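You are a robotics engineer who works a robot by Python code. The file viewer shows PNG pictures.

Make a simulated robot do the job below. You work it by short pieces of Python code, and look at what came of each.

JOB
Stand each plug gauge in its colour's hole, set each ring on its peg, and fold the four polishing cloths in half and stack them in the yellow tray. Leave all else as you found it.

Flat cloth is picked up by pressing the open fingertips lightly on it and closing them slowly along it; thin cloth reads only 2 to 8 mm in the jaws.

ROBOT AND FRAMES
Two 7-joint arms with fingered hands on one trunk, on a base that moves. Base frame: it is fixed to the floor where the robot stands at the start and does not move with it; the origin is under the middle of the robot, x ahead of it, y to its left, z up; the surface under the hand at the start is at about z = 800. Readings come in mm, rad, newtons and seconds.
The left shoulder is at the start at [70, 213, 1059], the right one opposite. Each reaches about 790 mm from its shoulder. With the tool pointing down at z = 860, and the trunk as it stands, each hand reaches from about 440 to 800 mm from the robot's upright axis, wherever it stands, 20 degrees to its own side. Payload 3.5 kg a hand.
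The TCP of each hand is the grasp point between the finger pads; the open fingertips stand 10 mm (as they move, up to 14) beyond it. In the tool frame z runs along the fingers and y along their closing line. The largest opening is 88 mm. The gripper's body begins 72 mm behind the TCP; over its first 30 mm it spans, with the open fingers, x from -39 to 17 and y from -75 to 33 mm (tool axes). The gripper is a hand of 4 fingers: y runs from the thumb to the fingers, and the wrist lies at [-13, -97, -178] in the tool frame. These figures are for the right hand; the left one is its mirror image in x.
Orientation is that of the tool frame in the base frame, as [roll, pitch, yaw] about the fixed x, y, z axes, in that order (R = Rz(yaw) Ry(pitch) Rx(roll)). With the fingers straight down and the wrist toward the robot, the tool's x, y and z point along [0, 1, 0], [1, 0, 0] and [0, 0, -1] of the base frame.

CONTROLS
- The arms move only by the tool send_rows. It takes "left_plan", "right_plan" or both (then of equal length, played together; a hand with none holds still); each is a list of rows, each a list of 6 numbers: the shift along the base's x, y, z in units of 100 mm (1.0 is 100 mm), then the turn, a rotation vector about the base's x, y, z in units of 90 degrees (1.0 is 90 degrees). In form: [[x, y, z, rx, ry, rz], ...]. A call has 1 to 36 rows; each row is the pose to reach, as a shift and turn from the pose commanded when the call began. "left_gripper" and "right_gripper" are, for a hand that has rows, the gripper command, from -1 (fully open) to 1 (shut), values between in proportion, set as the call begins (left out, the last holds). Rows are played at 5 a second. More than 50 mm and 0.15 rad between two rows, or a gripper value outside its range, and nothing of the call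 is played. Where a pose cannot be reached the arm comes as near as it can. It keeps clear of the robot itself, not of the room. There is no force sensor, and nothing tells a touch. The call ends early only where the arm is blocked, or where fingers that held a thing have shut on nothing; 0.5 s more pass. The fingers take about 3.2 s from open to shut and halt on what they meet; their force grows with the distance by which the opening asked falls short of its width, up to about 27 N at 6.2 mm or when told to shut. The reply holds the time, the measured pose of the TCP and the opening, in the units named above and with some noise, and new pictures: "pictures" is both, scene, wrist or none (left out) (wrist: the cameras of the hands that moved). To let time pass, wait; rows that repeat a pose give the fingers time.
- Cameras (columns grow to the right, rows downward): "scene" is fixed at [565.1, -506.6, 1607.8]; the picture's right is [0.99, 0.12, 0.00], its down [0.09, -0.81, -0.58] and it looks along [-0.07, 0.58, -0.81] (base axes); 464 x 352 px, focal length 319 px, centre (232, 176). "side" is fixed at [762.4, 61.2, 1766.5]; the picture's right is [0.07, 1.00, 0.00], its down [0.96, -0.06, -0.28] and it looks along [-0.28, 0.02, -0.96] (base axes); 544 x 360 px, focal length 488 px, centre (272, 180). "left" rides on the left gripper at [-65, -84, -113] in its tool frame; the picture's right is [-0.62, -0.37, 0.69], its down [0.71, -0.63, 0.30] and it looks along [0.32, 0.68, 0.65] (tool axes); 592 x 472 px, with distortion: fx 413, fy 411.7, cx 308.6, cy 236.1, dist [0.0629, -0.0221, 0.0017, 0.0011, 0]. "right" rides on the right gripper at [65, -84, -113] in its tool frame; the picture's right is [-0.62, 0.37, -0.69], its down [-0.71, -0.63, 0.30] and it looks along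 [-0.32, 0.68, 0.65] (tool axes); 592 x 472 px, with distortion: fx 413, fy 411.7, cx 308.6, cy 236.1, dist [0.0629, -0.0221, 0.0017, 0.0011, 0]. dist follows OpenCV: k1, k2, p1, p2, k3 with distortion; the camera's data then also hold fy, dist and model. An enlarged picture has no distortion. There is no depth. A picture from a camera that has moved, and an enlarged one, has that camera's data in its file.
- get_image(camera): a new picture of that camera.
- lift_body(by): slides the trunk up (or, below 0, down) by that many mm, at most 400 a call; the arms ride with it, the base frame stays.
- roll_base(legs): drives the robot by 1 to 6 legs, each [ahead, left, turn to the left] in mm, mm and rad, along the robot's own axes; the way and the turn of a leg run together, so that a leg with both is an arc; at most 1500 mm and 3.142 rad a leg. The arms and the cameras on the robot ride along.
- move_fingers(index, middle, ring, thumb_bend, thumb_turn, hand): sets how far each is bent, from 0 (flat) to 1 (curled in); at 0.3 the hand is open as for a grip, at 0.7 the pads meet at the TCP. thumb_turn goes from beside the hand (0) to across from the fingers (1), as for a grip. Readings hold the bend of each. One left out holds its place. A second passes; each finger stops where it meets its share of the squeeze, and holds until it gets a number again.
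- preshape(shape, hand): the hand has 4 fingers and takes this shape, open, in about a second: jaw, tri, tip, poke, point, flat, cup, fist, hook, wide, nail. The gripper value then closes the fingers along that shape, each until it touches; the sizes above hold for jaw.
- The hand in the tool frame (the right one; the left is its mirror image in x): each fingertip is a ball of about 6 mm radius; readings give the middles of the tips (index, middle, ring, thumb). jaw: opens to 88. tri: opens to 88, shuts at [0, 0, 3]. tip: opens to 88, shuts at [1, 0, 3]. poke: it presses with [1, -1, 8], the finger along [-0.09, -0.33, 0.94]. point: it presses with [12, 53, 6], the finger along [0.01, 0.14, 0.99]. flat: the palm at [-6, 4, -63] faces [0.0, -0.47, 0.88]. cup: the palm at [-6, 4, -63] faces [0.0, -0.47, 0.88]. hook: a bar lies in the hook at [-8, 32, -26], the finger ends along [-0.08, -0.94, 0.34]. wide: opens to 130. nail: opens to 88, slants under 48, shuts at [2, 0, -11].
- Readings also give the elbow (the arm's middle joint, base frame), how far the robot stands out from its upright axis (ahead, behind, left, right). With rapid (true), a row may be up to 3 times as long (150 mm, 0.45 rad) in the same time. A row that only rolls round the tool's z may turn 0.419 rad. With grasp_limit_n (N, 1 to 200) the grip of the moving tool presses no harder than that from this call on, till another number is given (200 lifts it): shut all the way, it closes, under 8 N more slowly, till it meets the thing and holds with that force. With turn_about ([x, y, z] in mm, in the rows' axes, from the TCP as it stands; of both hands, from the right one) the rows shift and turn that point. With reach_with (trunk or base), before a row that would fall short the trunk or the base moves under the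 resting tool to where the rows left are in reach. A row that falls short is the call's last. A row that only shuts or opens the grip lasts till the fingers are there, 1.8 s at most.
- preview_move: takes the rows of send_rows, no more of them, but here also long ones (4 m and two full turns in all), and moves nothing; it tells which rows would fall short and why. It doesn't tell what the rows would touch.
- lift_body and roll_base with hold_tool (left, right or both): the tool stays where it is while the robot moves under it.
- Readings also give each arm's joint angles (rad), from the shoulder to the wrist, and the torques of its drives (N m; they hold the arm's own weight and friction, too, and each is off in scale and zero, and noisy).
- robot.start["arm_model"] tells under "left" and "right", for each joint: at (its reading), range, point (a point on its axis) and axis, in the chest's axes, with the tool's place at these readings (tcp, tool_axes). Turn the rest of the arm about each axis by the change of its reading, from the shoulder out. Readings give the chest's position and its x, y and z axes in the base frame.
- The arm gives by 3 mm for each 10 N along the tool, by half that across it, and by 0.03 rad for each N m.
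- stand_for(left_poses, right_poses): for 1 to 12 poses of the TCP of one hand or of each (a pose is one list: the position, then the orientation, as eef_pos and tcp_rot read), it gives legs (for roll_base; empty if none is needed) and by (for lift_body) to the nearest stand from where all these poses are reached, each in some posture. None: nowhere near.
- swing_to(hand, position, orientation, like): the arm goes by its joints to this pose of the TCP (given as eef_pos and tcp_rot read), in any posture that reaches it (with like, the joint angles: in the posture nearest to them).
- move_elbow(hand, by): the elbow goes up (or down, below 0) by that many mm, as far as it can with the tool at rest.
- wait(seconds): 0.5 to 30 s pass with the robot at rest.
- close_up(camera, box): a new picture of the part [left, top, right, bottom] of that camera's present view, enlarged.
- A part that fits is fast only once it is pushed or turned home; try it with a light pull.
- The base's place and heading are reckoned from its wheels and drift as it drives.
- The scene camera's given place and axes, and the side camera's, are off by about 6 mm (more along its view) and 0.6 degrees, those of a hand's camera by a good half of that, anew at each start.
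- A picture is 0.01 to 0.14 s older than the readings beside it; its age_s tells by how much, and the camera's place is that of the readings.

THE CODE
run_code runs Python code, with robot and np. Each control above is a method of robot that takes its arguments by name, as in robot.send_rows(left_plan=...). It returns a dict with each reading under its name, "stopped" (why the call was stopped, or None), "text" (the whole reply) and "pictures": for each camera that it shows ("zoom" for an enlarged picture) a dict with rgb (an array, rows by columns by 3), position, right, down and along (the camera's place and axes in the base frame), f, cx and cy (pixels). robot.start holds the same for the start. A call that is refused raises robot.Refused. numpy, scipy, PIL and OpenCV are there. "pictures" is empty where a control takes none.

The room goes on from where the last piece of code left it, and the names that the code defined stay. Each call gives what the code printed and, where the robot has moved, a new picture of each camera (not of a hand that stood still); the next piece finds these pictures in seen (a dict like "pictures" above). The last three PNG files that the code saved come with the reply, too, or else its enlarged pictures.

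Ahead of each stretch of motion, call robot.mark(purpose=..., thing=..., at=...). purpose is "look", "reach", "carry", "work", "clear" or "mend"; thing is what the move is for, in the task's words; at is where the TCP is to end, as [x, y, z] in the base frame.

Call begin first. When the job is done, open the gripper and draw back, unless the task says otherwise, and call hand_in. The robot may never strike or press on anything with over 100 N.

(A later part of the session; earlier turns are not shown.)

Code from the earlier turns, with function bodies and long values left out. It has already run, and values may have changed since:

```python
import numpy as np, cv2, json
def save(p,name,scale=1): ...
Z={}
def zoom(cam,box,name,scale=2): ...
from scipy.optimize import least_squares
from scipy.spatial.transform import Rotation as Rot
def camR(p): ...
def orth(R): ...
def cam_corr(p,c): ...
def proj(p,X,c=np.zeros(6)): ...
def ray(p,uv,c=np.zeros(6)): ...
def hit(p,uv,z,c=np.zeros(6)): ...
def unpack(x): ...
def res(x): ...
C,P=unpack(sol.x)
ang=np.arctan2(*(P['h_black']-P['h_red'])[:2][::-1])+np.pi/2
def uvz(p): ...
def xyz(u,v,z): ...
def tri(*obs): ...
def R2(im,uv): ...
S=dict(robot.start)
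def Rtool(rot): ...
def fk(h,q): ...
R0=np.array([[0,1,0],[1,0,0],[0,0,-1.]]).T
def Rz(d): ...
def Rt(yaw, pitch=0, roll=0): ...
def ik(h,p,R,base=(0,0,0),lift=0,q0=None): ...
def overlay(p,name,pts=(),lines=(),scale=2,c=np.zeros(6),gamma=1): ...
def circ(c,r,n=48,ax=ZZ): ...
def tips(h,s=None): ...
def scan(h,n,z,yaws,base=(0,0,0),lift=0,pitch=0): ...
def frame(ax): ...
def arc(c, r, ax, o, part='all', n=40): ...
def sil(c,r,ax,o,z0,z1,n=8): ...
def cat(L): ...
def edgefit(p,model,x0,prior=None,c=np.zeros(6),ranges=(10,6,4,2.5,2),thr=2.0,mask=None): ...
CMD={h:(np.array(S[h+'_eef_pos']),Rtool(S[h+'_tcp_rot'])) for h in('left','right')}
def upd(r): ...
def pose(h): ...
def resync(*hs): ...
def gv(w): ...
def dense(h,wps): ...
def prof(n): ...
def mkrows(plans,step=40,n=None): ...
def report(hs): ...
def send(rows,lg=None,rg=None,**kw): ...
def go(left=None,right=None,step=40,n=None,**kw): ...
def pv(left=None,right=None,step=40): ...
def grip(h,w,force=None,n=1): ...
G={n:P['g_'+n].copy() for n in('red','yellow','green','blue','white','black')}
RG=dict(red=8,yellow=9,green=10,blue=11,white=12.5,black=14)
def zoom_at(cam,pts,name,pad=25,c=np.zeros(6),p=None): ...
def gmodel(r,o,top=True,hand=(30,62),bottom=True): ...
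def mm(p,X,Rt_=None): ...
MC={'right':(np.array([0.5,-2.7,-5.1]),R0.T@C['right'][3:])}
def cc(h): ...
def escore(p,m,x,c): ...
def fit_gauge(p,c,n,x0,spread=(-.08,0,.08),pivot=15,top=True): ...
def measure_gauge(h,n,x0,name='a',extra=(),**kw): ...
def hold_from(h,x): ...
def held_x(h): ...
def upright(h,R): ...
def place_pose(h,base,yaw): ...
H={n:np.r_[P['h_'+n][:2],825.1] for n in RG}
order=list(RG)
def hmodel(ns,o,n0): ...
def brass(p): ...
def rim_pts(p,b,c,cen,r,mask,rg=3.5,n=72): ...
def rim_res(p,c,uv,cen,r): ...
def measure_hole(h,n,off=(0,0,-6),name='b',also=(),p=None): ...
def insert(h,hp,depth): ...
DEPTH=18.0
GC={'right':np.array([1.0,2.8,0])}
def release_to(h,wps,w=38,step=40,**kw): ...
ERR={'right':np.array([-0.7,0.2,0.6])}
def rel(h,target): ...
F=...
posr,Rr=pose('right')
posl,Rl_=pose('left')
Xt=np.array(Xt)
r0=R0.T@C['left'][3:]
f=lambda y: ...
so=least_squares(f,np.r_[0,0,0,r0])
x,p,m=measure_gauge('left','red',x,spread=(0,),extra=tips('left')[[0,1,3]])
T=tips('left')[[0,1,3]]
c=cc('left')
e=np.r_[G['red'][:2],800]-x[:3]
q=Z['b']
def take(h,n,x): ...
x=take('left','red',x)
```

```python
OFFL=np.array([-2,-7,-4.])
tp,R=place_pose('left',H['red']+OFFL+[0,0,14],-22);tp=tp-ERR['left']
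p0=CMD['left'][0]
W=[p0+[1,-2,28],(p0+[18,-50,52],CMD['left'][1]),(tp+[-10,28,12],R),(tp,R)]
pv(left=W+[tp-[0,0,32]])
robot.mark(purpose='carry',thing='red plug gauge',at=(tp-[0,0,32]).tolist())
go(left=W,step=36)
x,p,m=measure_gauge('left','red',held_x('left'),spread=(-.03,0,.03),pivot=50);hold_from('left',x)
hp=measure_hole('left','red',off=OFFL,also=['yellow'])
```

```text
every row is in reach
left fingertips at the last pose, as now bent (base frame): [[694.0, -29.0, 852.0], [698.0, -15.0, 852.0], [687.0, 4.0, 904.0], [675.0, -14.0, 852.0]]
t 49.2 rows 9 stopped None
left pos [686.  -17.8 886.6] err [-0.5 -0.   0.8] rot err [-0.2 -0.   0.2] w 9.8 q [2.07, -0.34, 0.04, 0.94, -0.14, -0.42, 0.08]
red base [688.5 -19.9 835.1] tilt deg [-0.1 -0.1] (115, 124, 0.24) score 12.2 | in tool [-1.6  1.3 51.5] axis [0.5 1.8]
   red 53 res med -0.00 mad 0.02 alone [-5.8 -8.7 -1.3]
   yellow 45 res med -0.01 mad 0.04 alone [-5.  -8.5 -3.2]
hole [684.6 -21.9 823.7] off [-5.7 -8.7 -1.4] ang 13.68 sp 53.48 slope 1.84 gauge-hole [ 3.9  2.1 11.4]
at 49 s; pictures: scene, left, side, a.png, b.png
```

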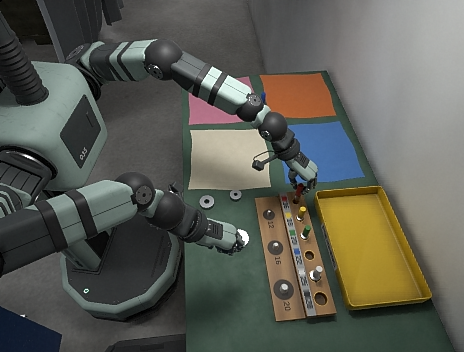

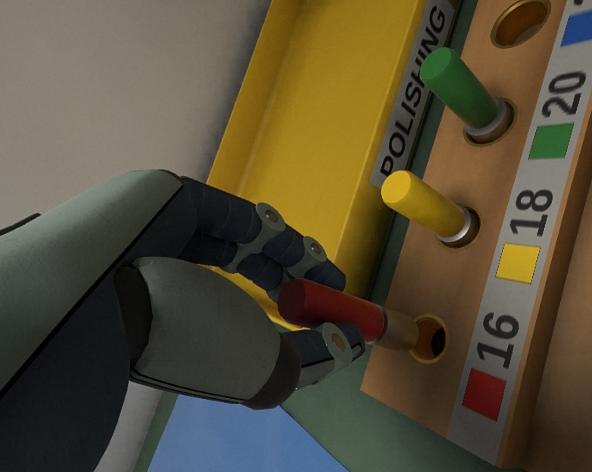

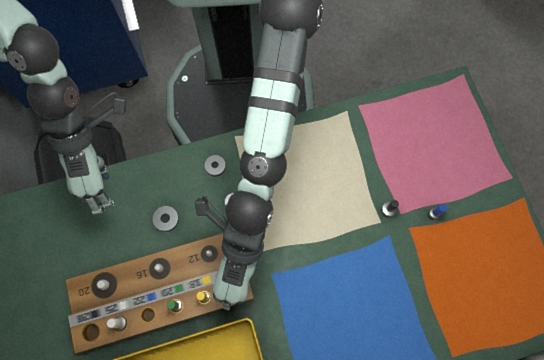

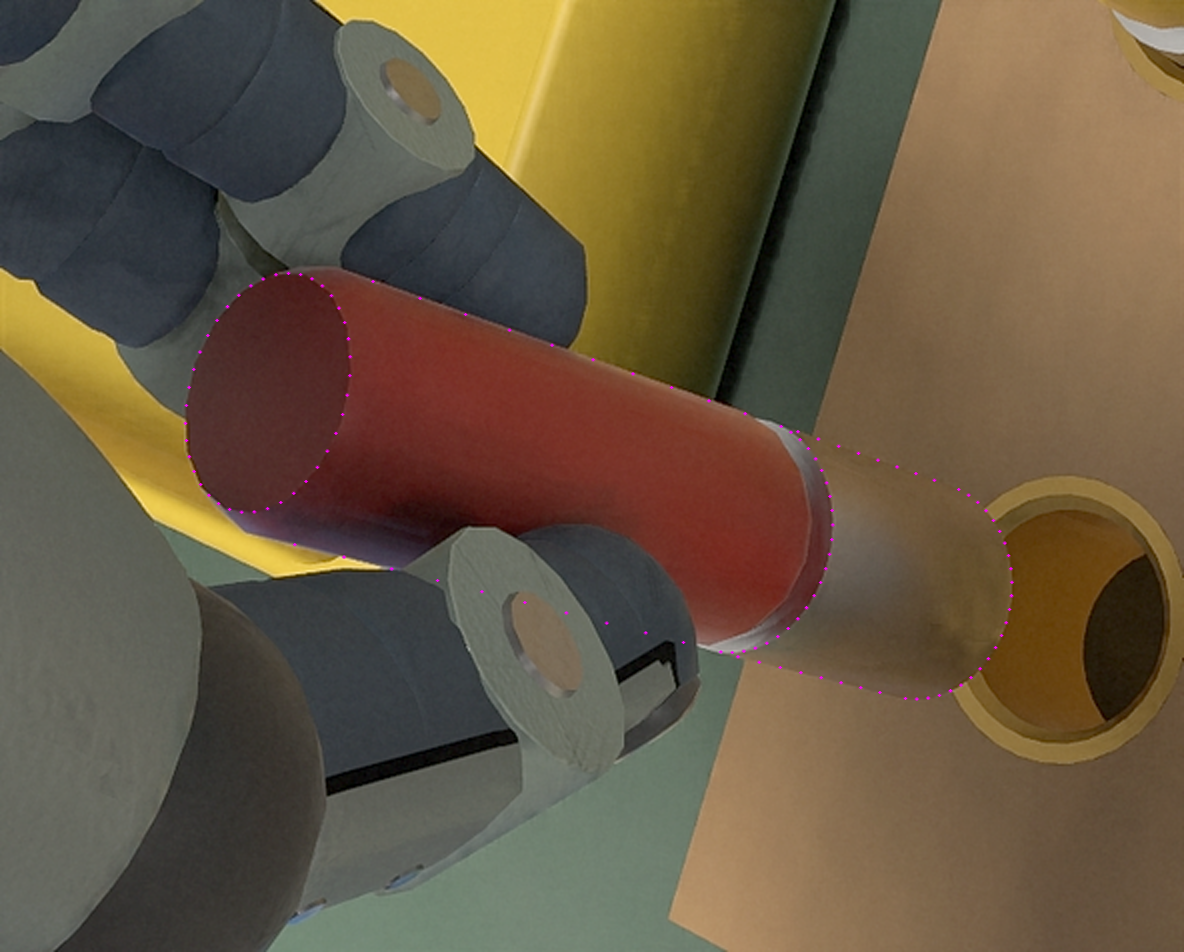

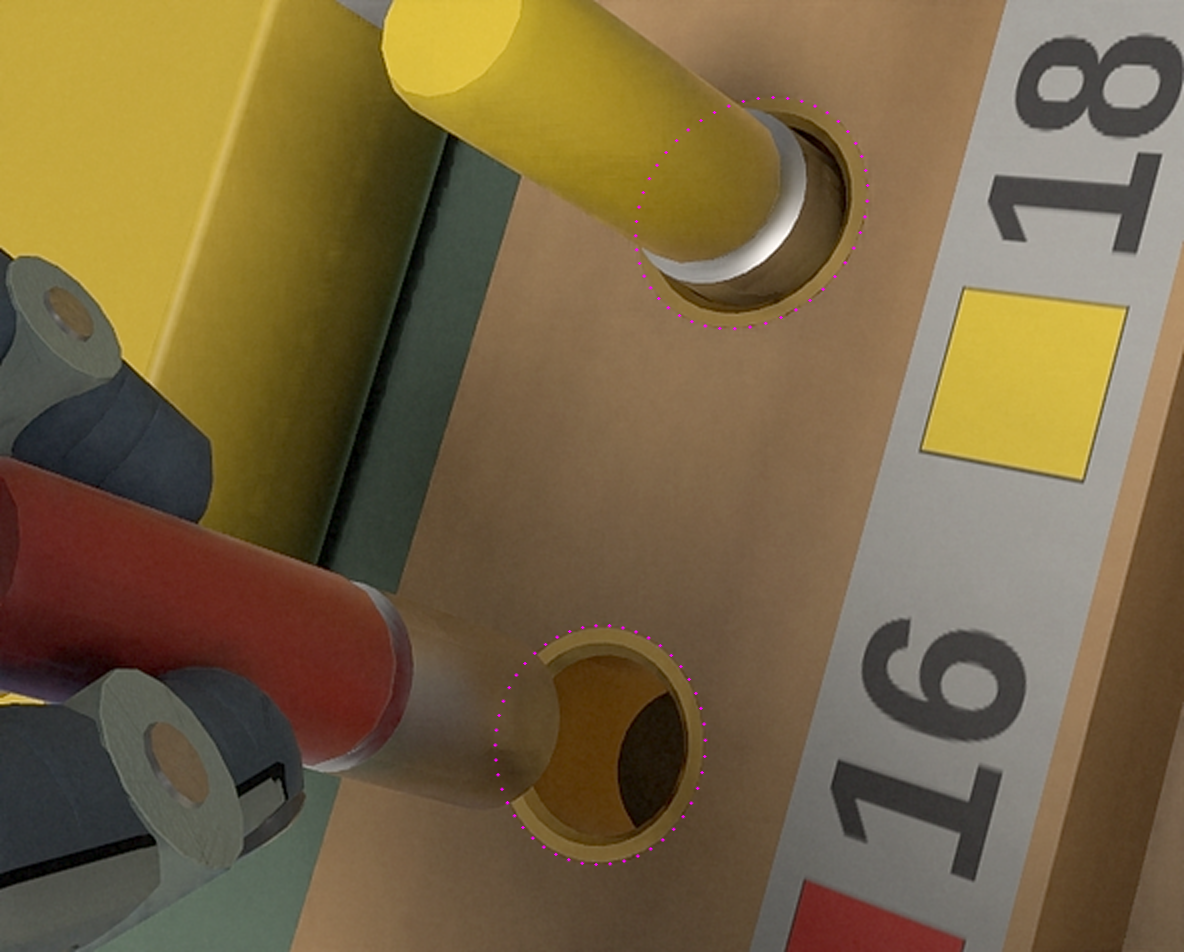

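```python
def measure_hole(h,n,off=(0,0,-6),name='b',also=(),ns=None):
    c=cc(h);i=order.index(n);ns=ns or order[max(i-1,0):i+2];off=np.array(off,float)
    xg=held_x(h);p=zoom_at(h,[H[k]+off for k in ns]+[xg[:3]],name,45,c=c);b=brass(p)
    gs=[(n,xg)]+[(k,np.r_[H[k]+off-[0,0,18],0,0]) for k in also]
    hull=[cv2.convexHull(proj(p,np.vstack([circ(g[:3]+np.r_[g[3:],1]*z,r+0.7) for z in zz]),c).astype(np.float32)) for k,g in gs for r,zz in((RG[k],(0 if k==n else 19,23)),(8,(23,67)))]
    mask=lambda X,uv:np.array([all(cv2.pointPolygonTest(k,(float(a),float(b_)),False)<0 for k in hull) for a,b_ in uv])
    cen=lambda x,k:x[:3]-np.array([-np.sin(x[3]),np.cos(x[3]),x[5]])*x[4]*(order.index(k)-i)
    x0=np.r_[H[n]+off,ang,53.8,0,3.05];x=x0.copy()
    for rg in(7,4,3,2.5):
        E={k:rim_pts(p,b,c,cen(x,k),RG[k]+3,mask,rg) for k in ns}
        f=lambda y:np.r_[np.concatenate([rim_res(p,c,E[k],cen(y,k),RG[k]+y[6]) for k in ns])/(rg/12),(y-x0)/np.array([8,8,8,.03,0.03,.003,0.15])]
        x=least_squares(f,x,loss='cauchy' if rg>3 else 'soft_l1',x_scale='jac').x
    for k in ns:
        if len(E[k])>10:
            r=rim_res(p,c,E[k],cen(x,k),RG[k]+x[6]);print('  ',k,len(r),'res med %.2f mad %.2f'%(np.median(r),np.median(abs(r))))
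    print('hole',x[:3],'off',x[:3]-H[n],'ang %.2f sp %.2f slope %.2f ro %.2f'%(np.degrees(x[3]),x[4],np.degrees(x[5]),x[6]),'gauge-hole',xg[:3]-x[:3])
    overlay(p,name,lines=[circ(cen(x,k),RG[k]+3) for k in ns],gamma=0.7,c=c);return x[:3]
hp=measure_hole('left','red',off=(-4,-8,-3),also=['yellow','green'],ns=['red','yellow'])
hp=measure_hole('left','red',off=(-4,-8,-3),also=['yellow','green'],ns=['red','yellow','green','blue'])
```

```text
red 53 res med 0.05 mad 0.06
   yellow 47 res med -0.05 mad 0.06
hole [686.1 -21.6 821.3] off [-4.3 -8.4 -3.8] ang 12.65 sp 53.80 slope 0.11 ro 3.11 gauge-hole [ 2.4  1.7 13.9]
   red 53 res med 0.24 mad 0.24
   yellow 47 res med 0.01 mad 0.09
   green 44 res med -0.06 mad 0.09
   blue 54 res med -0.12 mad 0.12
hole [685.6 -21.5 821.6] off [-4.7 -8.3 -3.5] ang 12.56 sp 53.81 slope -0.07 ro 2.98 gauge-hole [ 2.9  1.7 13.5]
at 49 s; pictures: b.png
```

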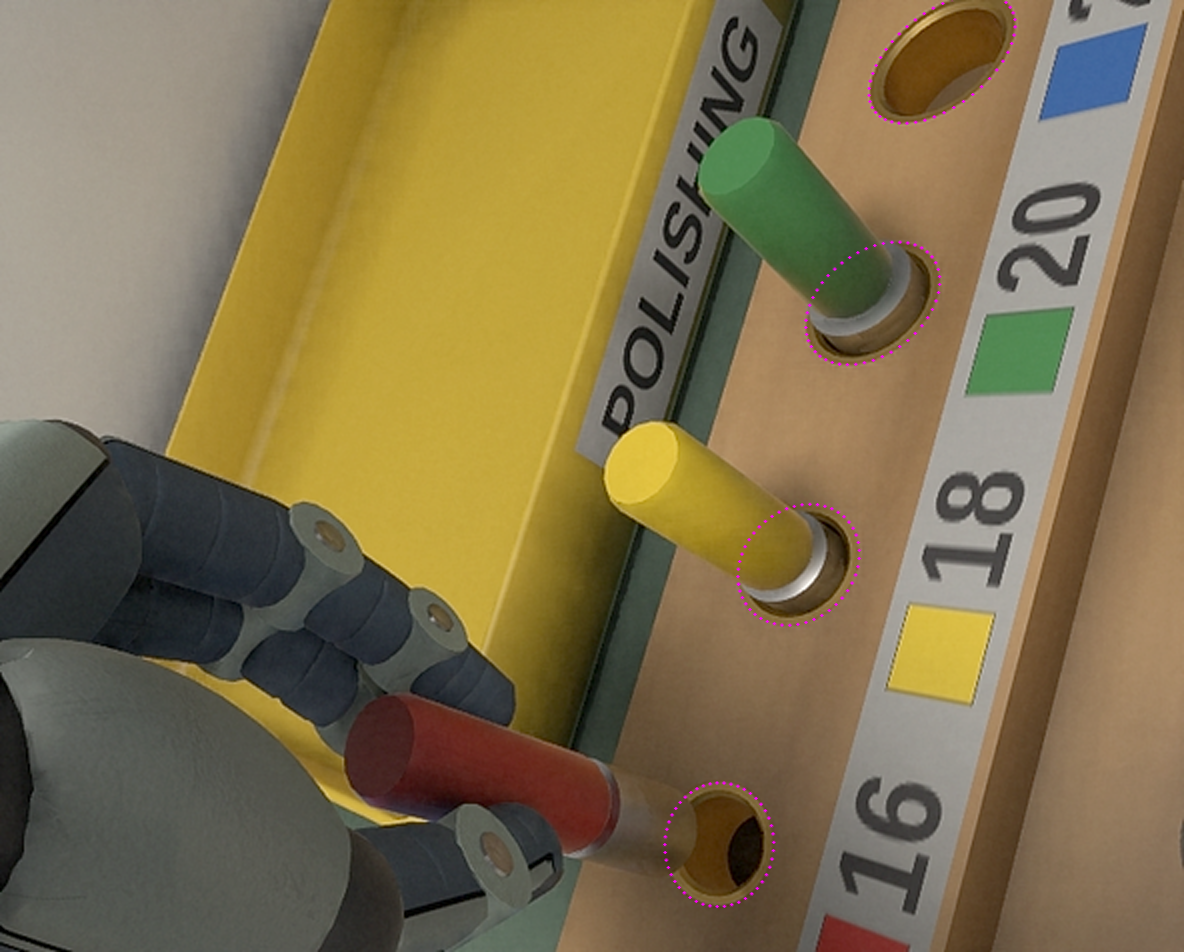

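```python
hp=np.array([685.9,-21.6,821.4])
insert('left',hp,DEPTH)
x5,p,m=measure_gauge('left','red',held_x('left'),spread=(0,),pivot=50);print('gauge-hole',x5[:3]-hp)
```

```text
t 51.1 rows 7 stopped None
left pos [683.6 -19.2 854.6] err [-0.5  0.3  0.5] rot err [-0.2 -0.1  0.2] w 10.3 q [2.02, -0.33, 0.08, 0.95, -0.08, -0.36, 0.02]
red base [686.8 -21.1 803.7] tilt deg [-0.8 -0.4] (90, 124, 0.32) score 9.8 | in tool [-1.  2. 51.] axis [-0.2  1.3]
gauge-hole [  0.9   0.5 -17.7]
at 51 s; pictures: scene, left, side, a.png
```

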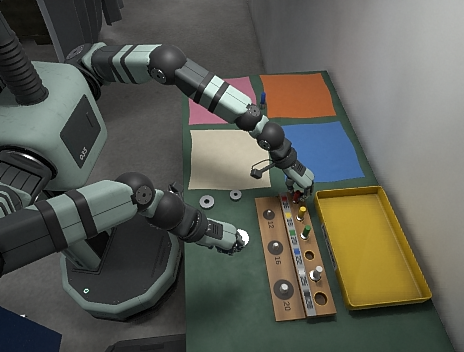

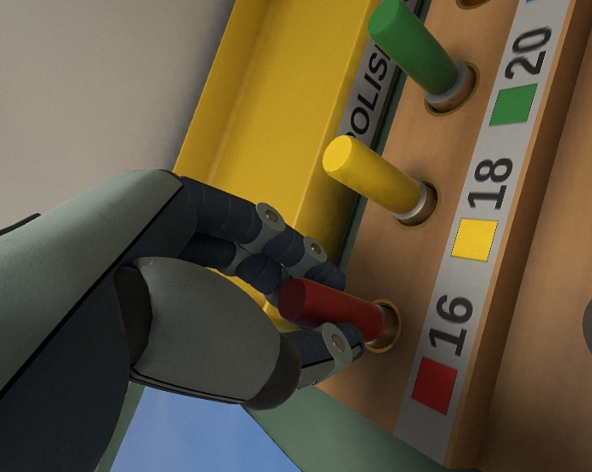

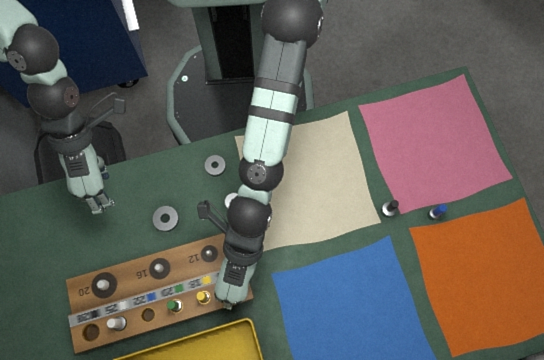

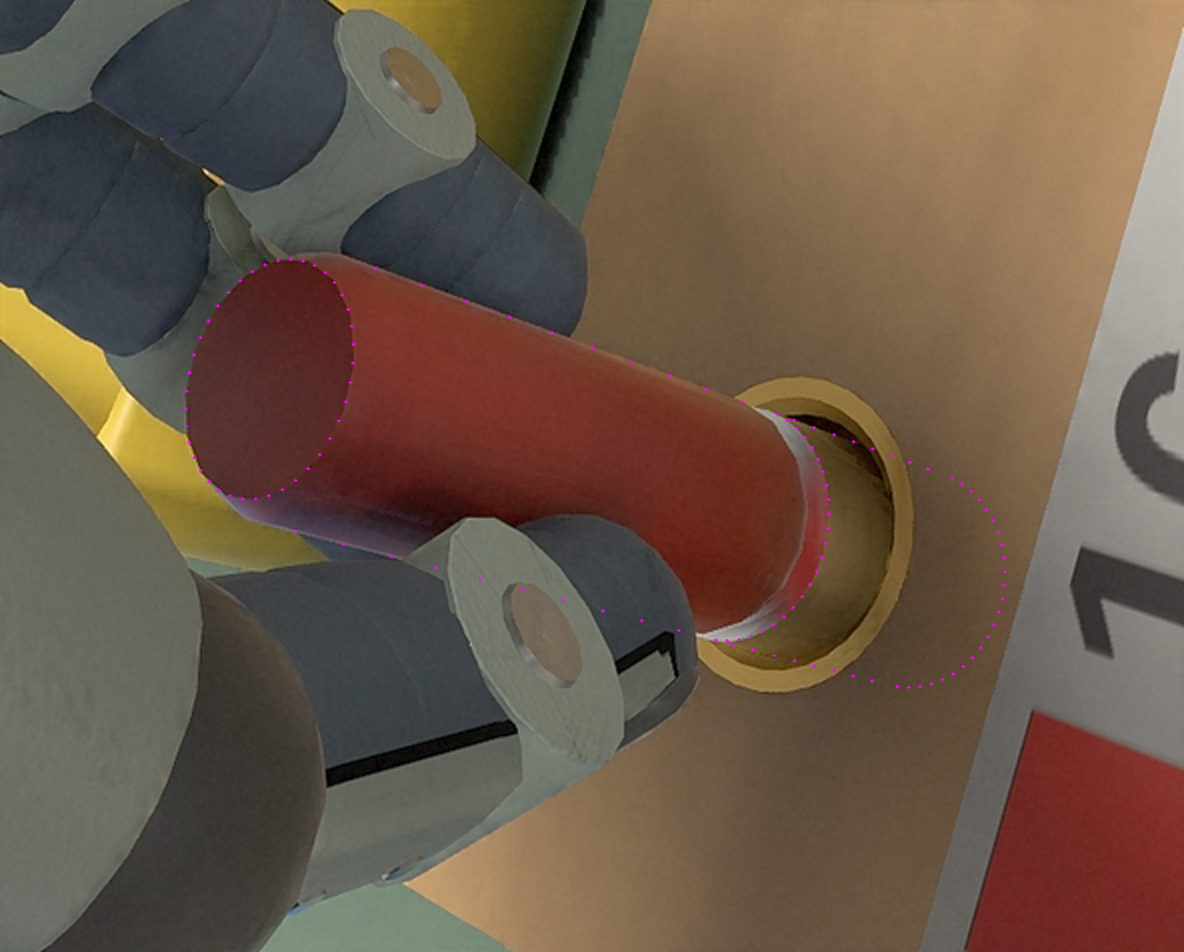

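```python
GC['left']=np.array([-1.0,2.0,0])
robot.mark(purpose='clear',thing='red plug gauge',at=(CMD['left'][0]+[0,0,45]).tolist())
grip('left',38)
R=Rt(-5);p0=CMD['left'][0];gb=np.r_[G['blue'][:2],800]+[0,-4,-3];tp=np.r_[gb[:2],893]-R@GC['left']-ERR['left']
robot.mark(purpose='reach',thing='blue plug gauge',at=[*tp[:2],848])
go(left=[(p0+[0,0,32],CMD['left'][1]),(p0+[-10,35,58],CMD['left'][1]),(tp+[12,-50,18],R),(tp,R)],step=45)
x,p,m=measure_gauge('left','blue',np.r_[gb,0,0],spread=(0,))
```

```text
t 52.8 rows 1 stopped None
left pos [683.5 -19.3 854.6] err [-0.6  0.2  0.5] rot err [-0.2 -0.1  0.2] w 37.1 q [2.02, -0.33, 0.08, 0.95, -0.08, -0.36, 0.02]
[[-7.3, 25.1, 3.0], [6.7, 25.6, 4.1], [21.7, -5.6, -46.4], [-0.1, -25.6, 3.0]] [0.53, 0.53, 0.95, 0.53, 1.0]
t 56.4 rows 13 stopped None
left pos [568.7 393.  893.3] err [-0.4  0.1  1. ] rot err [ 0.2 -0.1 -0.1] w 37.1 q [2.47, 0.35, -0.4, 1.61, -0.36, -0.21, -0.43]
blue base [573.7 391.  799.5] tilt deg [-0.1  0.4] (130, 136, 0.23) score 12.8 | in tool [-1.8  5.  93.8] axis [ 0.5 -0. ]
at 56 s; pictures: scene, left, side, a.png
```

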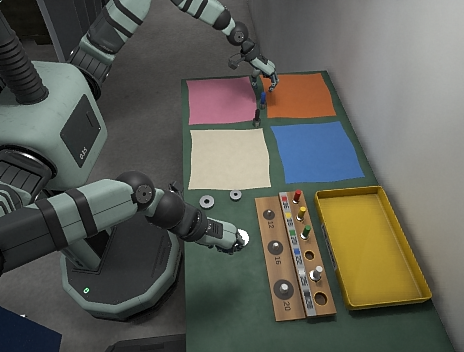

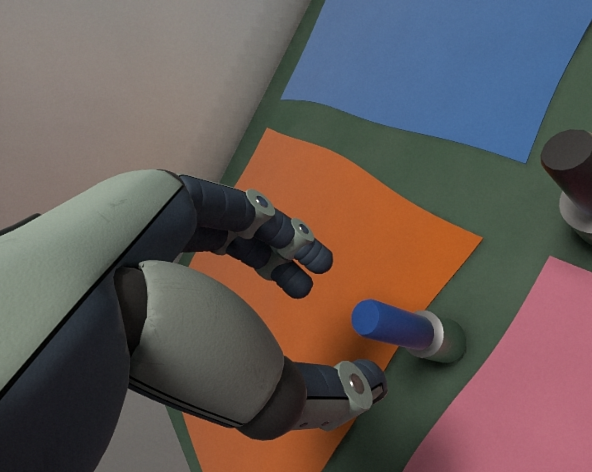

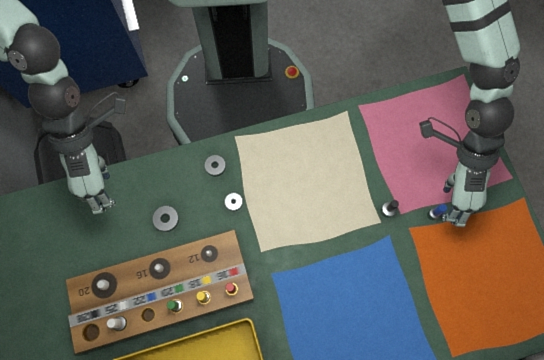

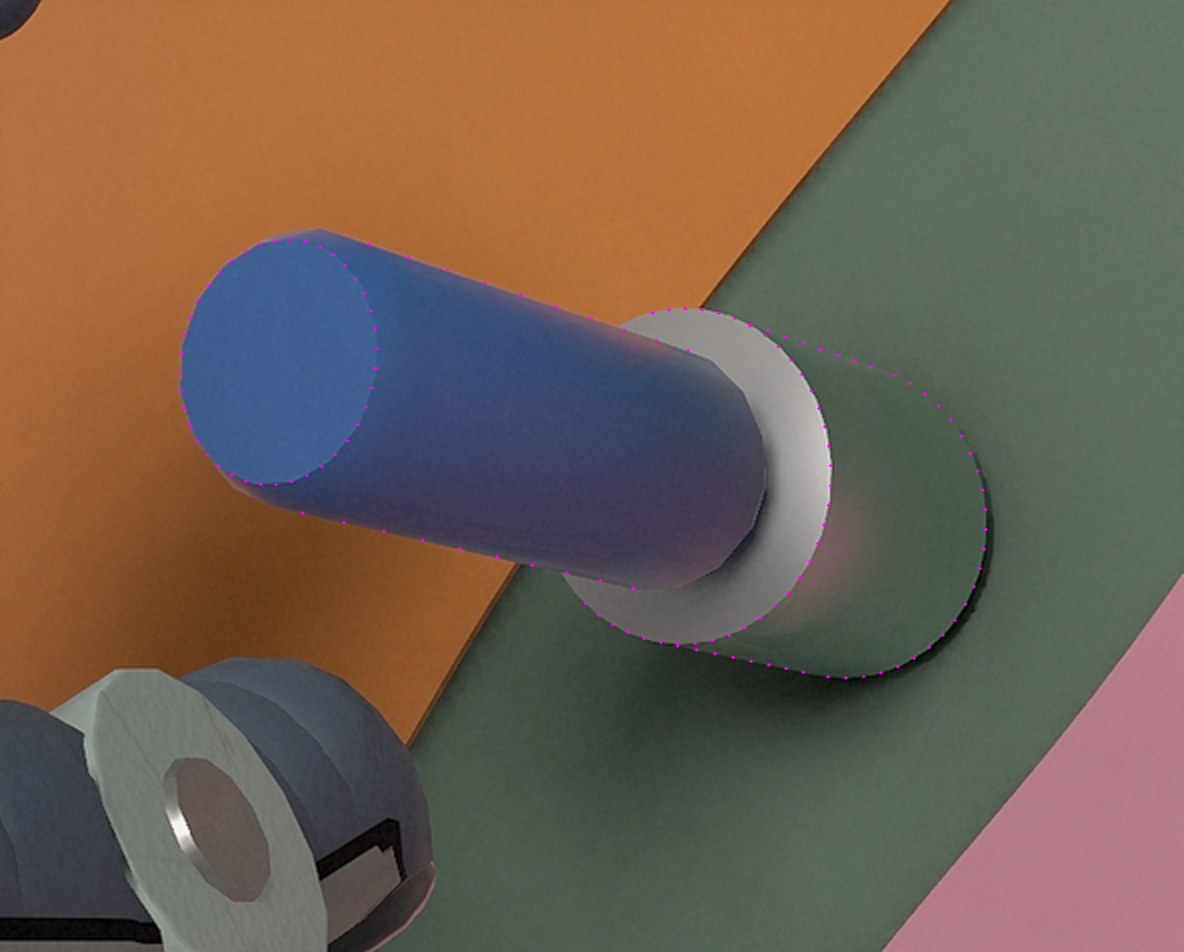

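```python
x=take('left','blue',x)
def eul(R): return Rot.from_matrix(R).as_euler('xyz').tolist()
def lp(p,R): return [*map(float,p),*eul(R)]
print(robot.stand_for(left_poses=[lp(H['black']+[0,0,30],Rt(-35)),lp(H['black']+[0,0,100],Rt(-35)),lp(H['blue']+[0,0,30],Rt(-30)),lp(np.r_[G['black'][:2],850],Rt(0))])['text'])
```

```text
t 57.5 rows 4 stopped None
left pos [572.  392.4 851.1] err [-0.2 -0.1  1. ] rot err [-0.  -0.1 -0.1] w 37.1 q [2.36, 0.37, -0.37, 1.59, -0.37, -0.13, -0.45]
t 59.4 rows 1 stopped None
left pos [571.7 392.7 851.1] err [-0.5  0.2  1. ] rot err [ 0.1 -0.1 -0.1] w 6.8 q [2.36, 0.37, -0.37, 1.59, -0.37, -0.13, -0.45]
[[-7.8, 10.8, 4.1], [6.8, 5.4, 4.4], [20.9, -5.4, -49.1], [-0.6, -12.0, 1.9]] [0.65, 0.69, 0.98, 0.65, 1.0]
blue base [572.6 391.9 799.8] tilt deg [ 0.5 -1.8] (127, 136, 0.23) score 11.6 | in tool [-0.8  0.9 51.3] axis [-1.6  0.7]
legs: [[150.0, -75.0, 0.0], [0.0, 0.0, -0.524]]
by: 0.0
at 59 s; pictures: scene, left, side, a.png
```

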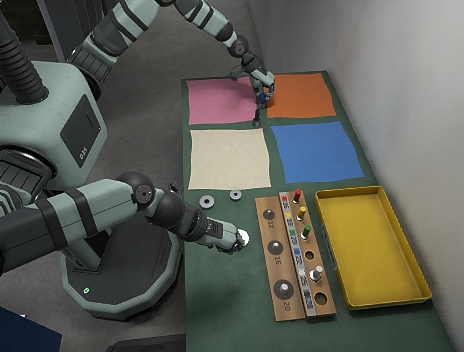

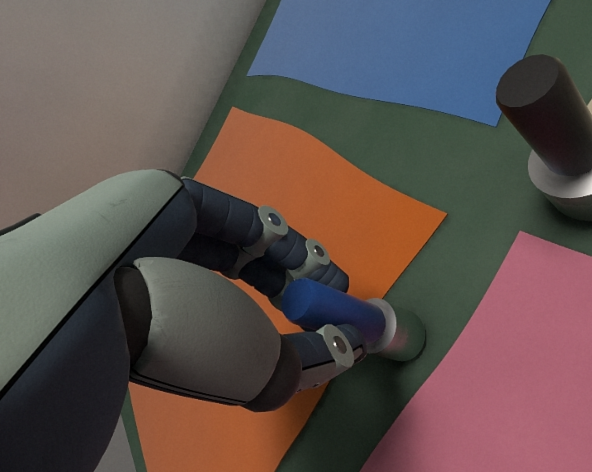

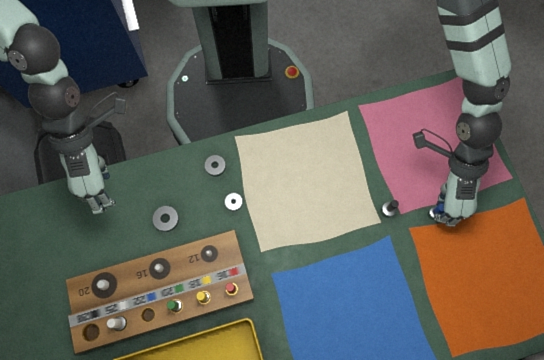

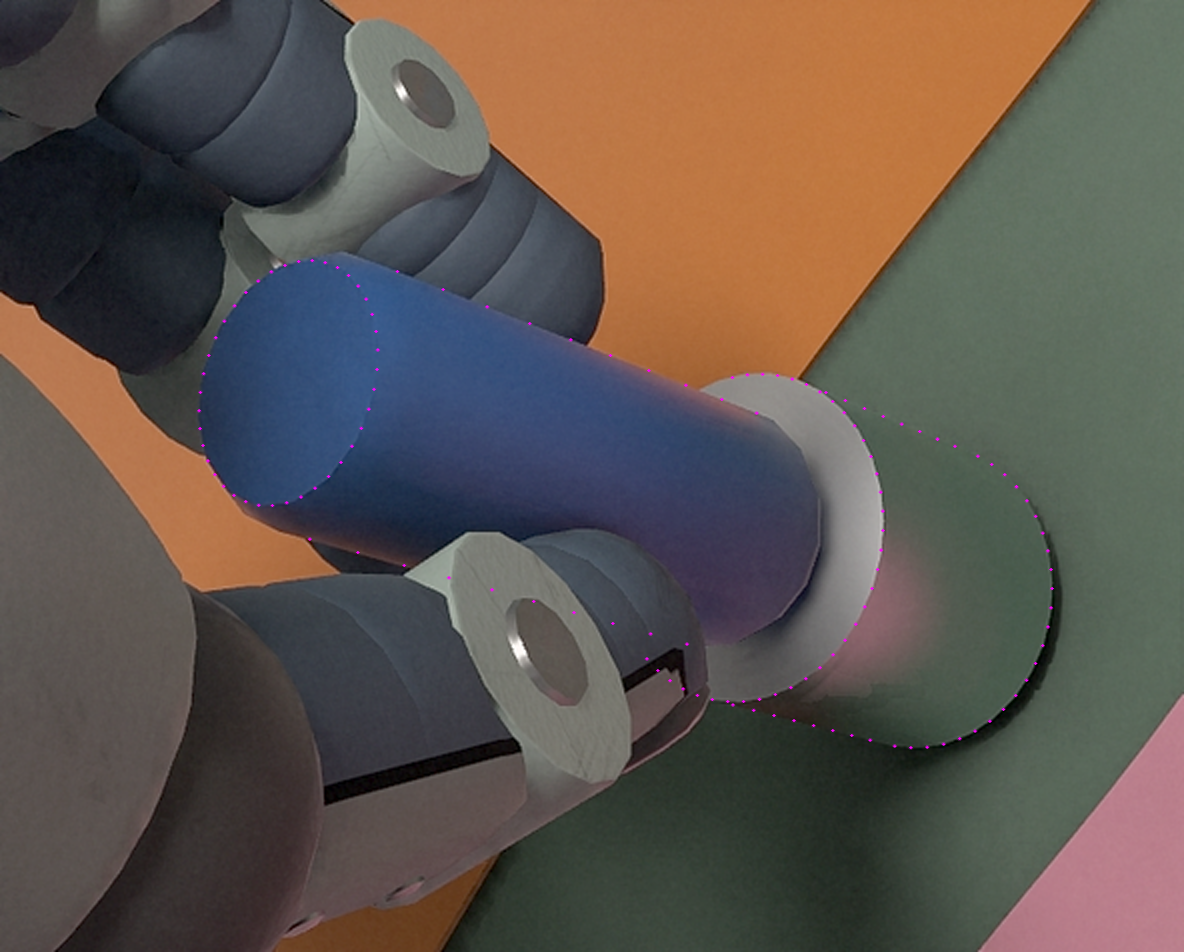

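```python
def base(): 
    b=S['robot x, y, heading'];return np.array([b[0],b[1],np.degrees(b[2])])
def leg_to(t,b=None):
    b=base() if b is None else b;d=Rz(b[2]).T@np.r_[np.array(t[:2])-b[:2],0];th=np.radians(t[2]-b[2])
    k=np.sinc(th/2/np.pi);d=Rz(-np.degrees(th)/2)@d/k;return [float(d[0]),float(d[1]),float(th)]
def roll(*ts,**kw):
    legs=[];b=base()
    for t in ts: legs.append(leg_to(t,b));b=np.array(t,float)
    t0=S['time'];r=upd(robot.roll_base(legs=legs,**kw));resync()
    print('legs',np.round(legs,2).tolist(),'took %.1f'%(S['time']-t0),'stopped',r['stopped'],'base',base());report(['left','right'])
    extra=[l for l in r['text'].split('\n') if l.split(':')[0] not in S]
    if extra: print(extra)
    return r
robot.mark(purpose='carry',thing='blue plug gauge',at=[722,-176,855])
p0=CMD['left'][0]
go(left=[p0+[0,0,45],p0+[-3,-15,88],(np.array([560,315,952.]),upright('left',Rt(-3)))],step=38)
roll((85,-45,-28))
```

```text
t 61.4 rows 7 stopped None
left pos [558.9 314.6 952.3] err [-1.1 -0.4  0.3] rot err [-0.2  0.3 -0. ] w 6.6 q [2.66, 0.17, -0.32, 1.78, -0.28, -0.23, -0.25]
legs [[98.04, -21.42, -0.49]] took 2.1 stopped None base [ 91.1 -45.3 -28. ]
left pos [731.3 -30.2 952.3] err [0. 0. 0.] rot err [0. 0. 0.] w 6.6 q [2.66, 0.17, -0.32, 1.78, -0.28, -0.22, -0.25]
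right pos [ 436.8 -477.7  930.3] err [0. 0. 0.] rot err [0. 0. 0.] w 36.5 q [2.51, 0.76, 0.74, 2.06, 0.86, 0.07, -0.47]
at 64 s; pictures: scene, right, left, side
```

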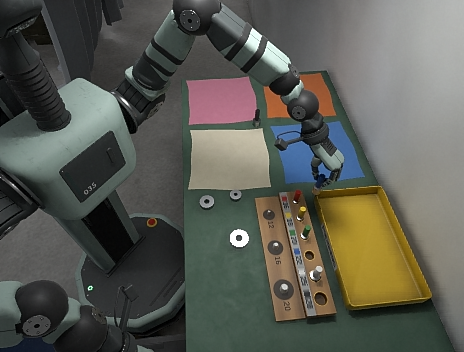

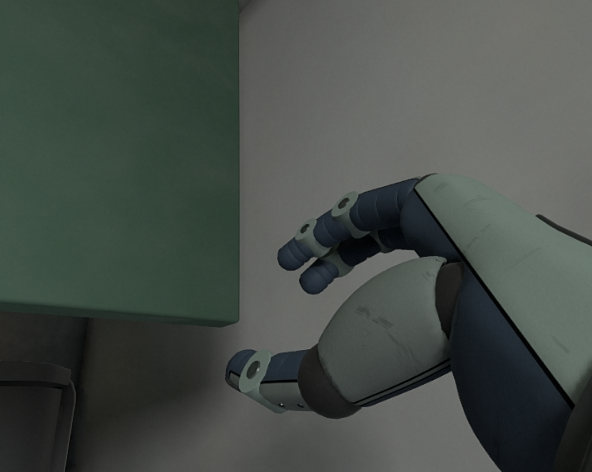

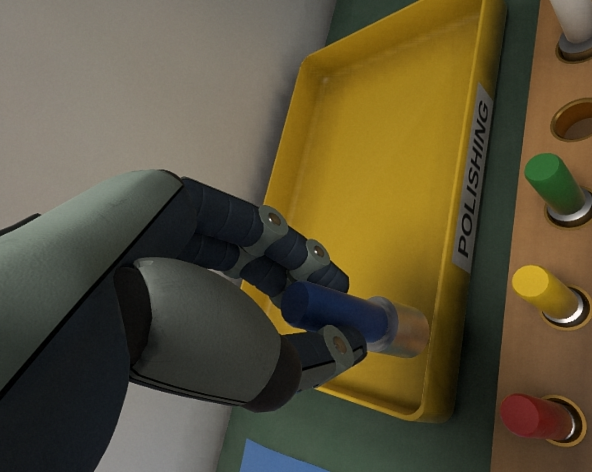

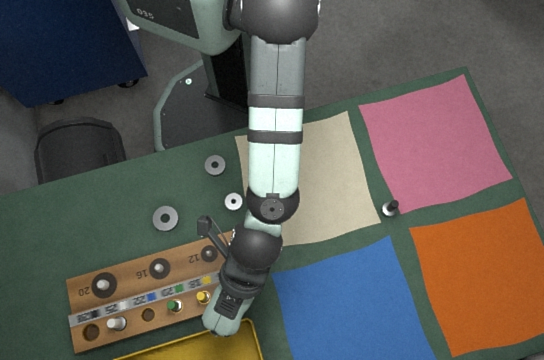

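```python
def undist(p,uv):
    if 'dist' not in p: return np.array(uv,float)
    K=np.array([[p['f'],0,p['cx']],[0,p['fy'],p['cy']],[0,0,1]]);n=cv2.undistortPoints(np.array([[uv]],float),K,np.array(p['dist']))[0,0]
    return n*p['f']+[p['cx'],p['cy']]
p=seen['left'];c=cc('left')
offs=[hit(p,undist(p,uv),874-3,c)-(H[k]+[0,0,49]) for k,uv in(('red',(524,416)),('yellow',(530,280)),('green',(543,168)))];print(offs)
off=np.mean(offs,0)
hp=measure_hole('left','blue',off=off,also=['red','yellow','green','white'],ns=['yellow','green','blue','white'])
q=zoom('right',[0,270,260,472],'u');save((q['rgb']/255.)**0.4*255,'u.png',2)
```

```text
[array([-2.2, -9. , -3.1]), array([ -0.7, -10.8,  -3.1]), array([ -2.4, -11.3,  -3.1])]
   yellow 50 res med 0.14 mad 0.14
   green 49 res med -0.02 mad 0.06
   blue 72 res med -0.06 mad 0.06
   white 24 res med -0.00 mad 0.05
hole [ 722.4 -180.4  825.7] off [ -3.9 -10.1   0.6] ang 12.25 sp 53.80 slope 0.11 ro 2.93 gauge-hole [  9.1 147.4  75.3]
u 965.6 703.7 -71.4 (476, 592, 3)
at 64 s; pictures: b.png, u.png
```

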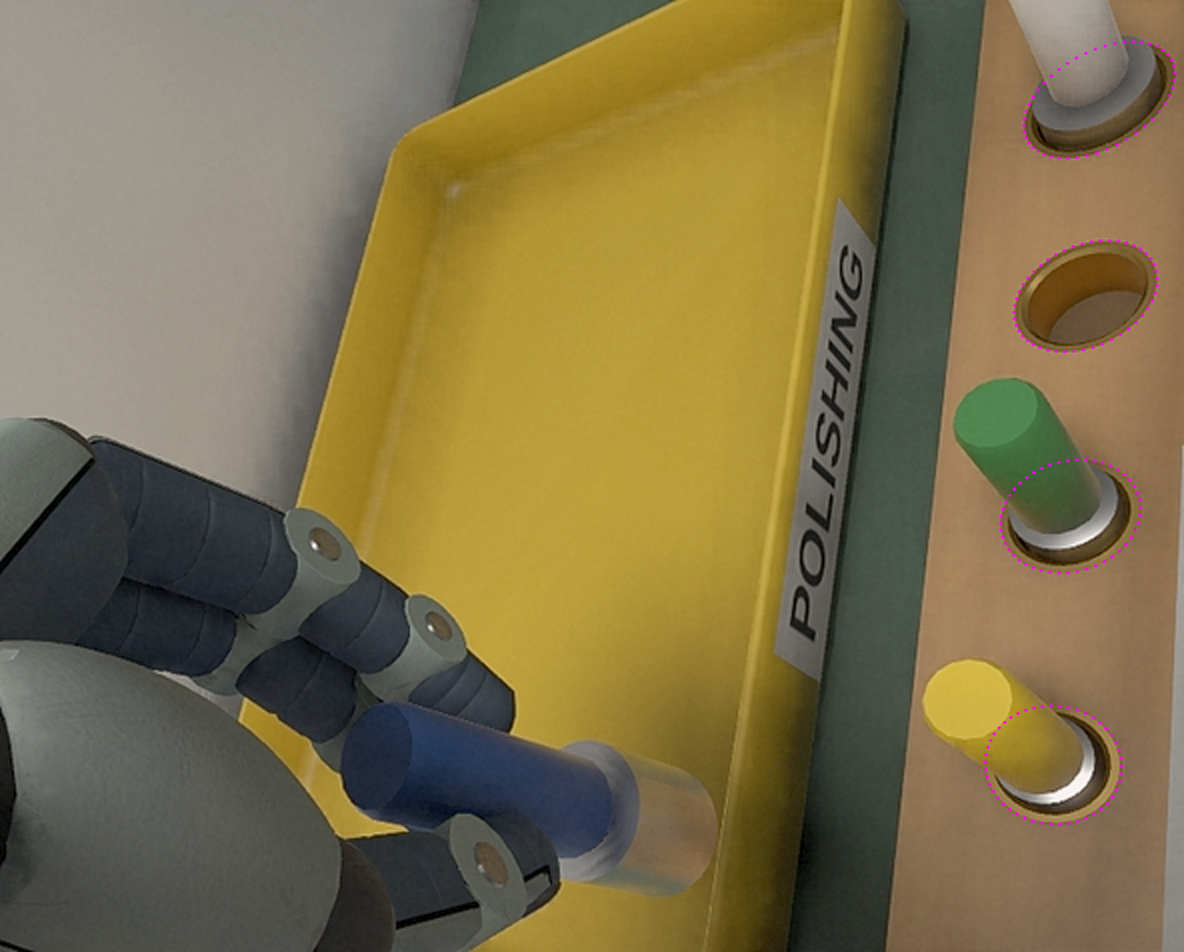

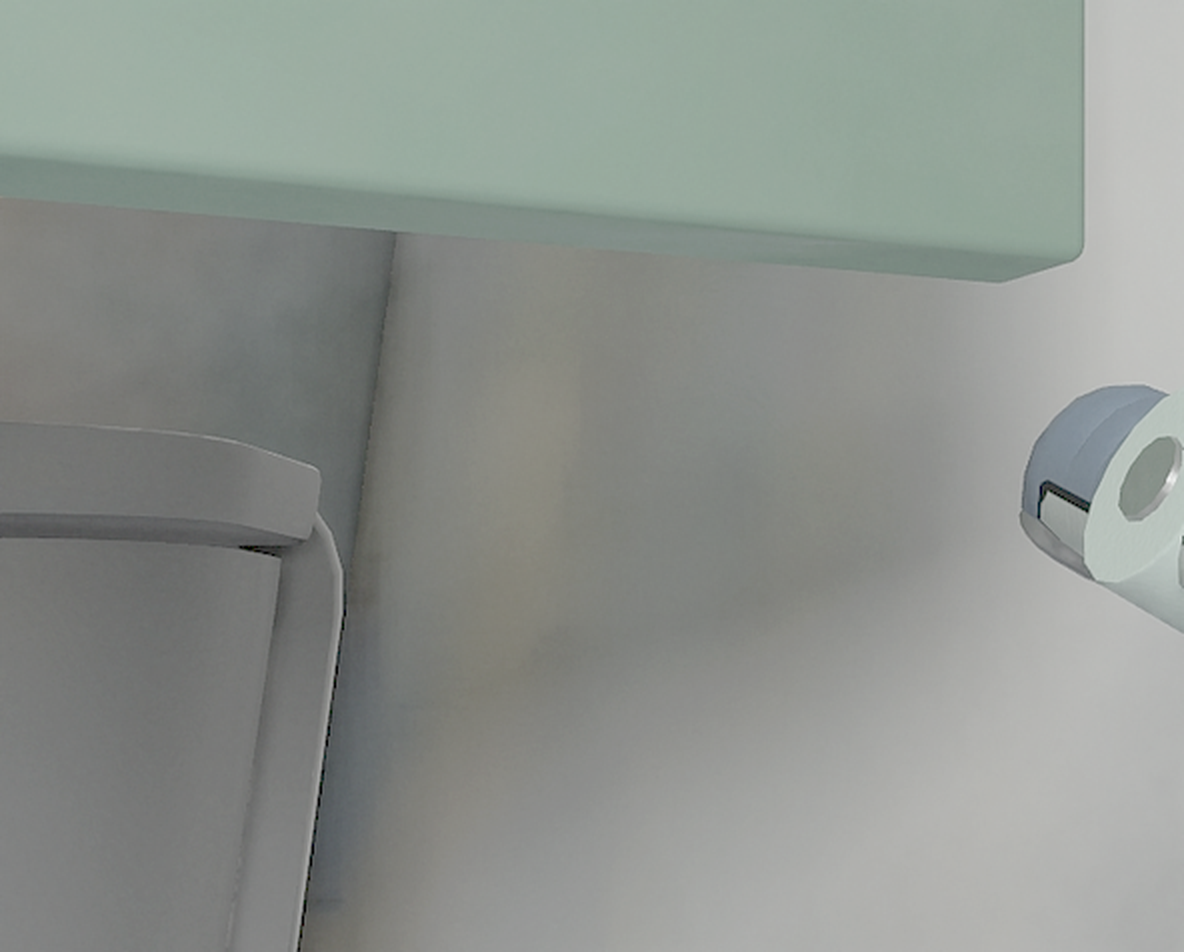

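```python
ERR['left']=np.zeros(3)
x,p,m=measure_gauge('left','blue',held_x('left'),spread=(-.03,0,.03),pivot=50);hold_from('left',x)
OFFL=hp-H['blue']+[0,0,-1]
tp,R=place_pose('left',H['blue']+OFFL+[0,0,14],-25)
W=[(np.r_[tp[:2]+[1,45],950],R),(np.r_[tp[:2]+[0,5],928],R),(tp,R)]
pv(left=W+[tp-[0,0,32]])
go(left=W,step=32)
x,p,m=measure_gauge('left','blue',held_x('left'),spread=(-.03,0,.03),pivot=50);hold_from('left',x)
hp=measure_hole('left','blue',off=OFFL,also=['green','white'])
```

```text
blue base [730.  -35.5 901.1] tilt deg [1.6 2.9] (128, 136, 0.24) score 12.7 | in tool [-3.7  0.9 51.3] axis [1.6 0.6]
every row is in reach
left fingertips at the last pose, as now bent (base frame): [[728.0, -189.0, 855.0], [730.0, -173.0, 854.0], [726.0, -157.0, 914.0], [711.0, -172.0, 856.0]]
t 66.2 rows 9 stopped None
left pos [ 722.1 -177.   890.8] err [0.1 0.8 0.7] rot err [-0.1  0.1  0.1] w 6.6 q [2.4, -0.14, -0.05, 1.61, -0.02, -0.13, 0.16]
blue base [ 722.4 -179.9  839.3] tilt deg [0.1 0.2] (125, 136, 0.24) score 13.0 | in tool [-3.9  0.9 51.5] axis [1.8 0.6]
   green 26 res med -0.03 mad 0.07
   blue 48 res med 0.02 mad 0.05
   white 44 res med -0.03 mad 0.06
hole [ 721.5 -180.7  821.6] off [ -4.8 -10.4  -3.5] ang 12.18 sp 53.80 slope 0.11 ro 3.12 gauge-hole [ 0.9  0.8 17.6]
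at 66 s; pictures: scene, left, side, a.png, b.png
```

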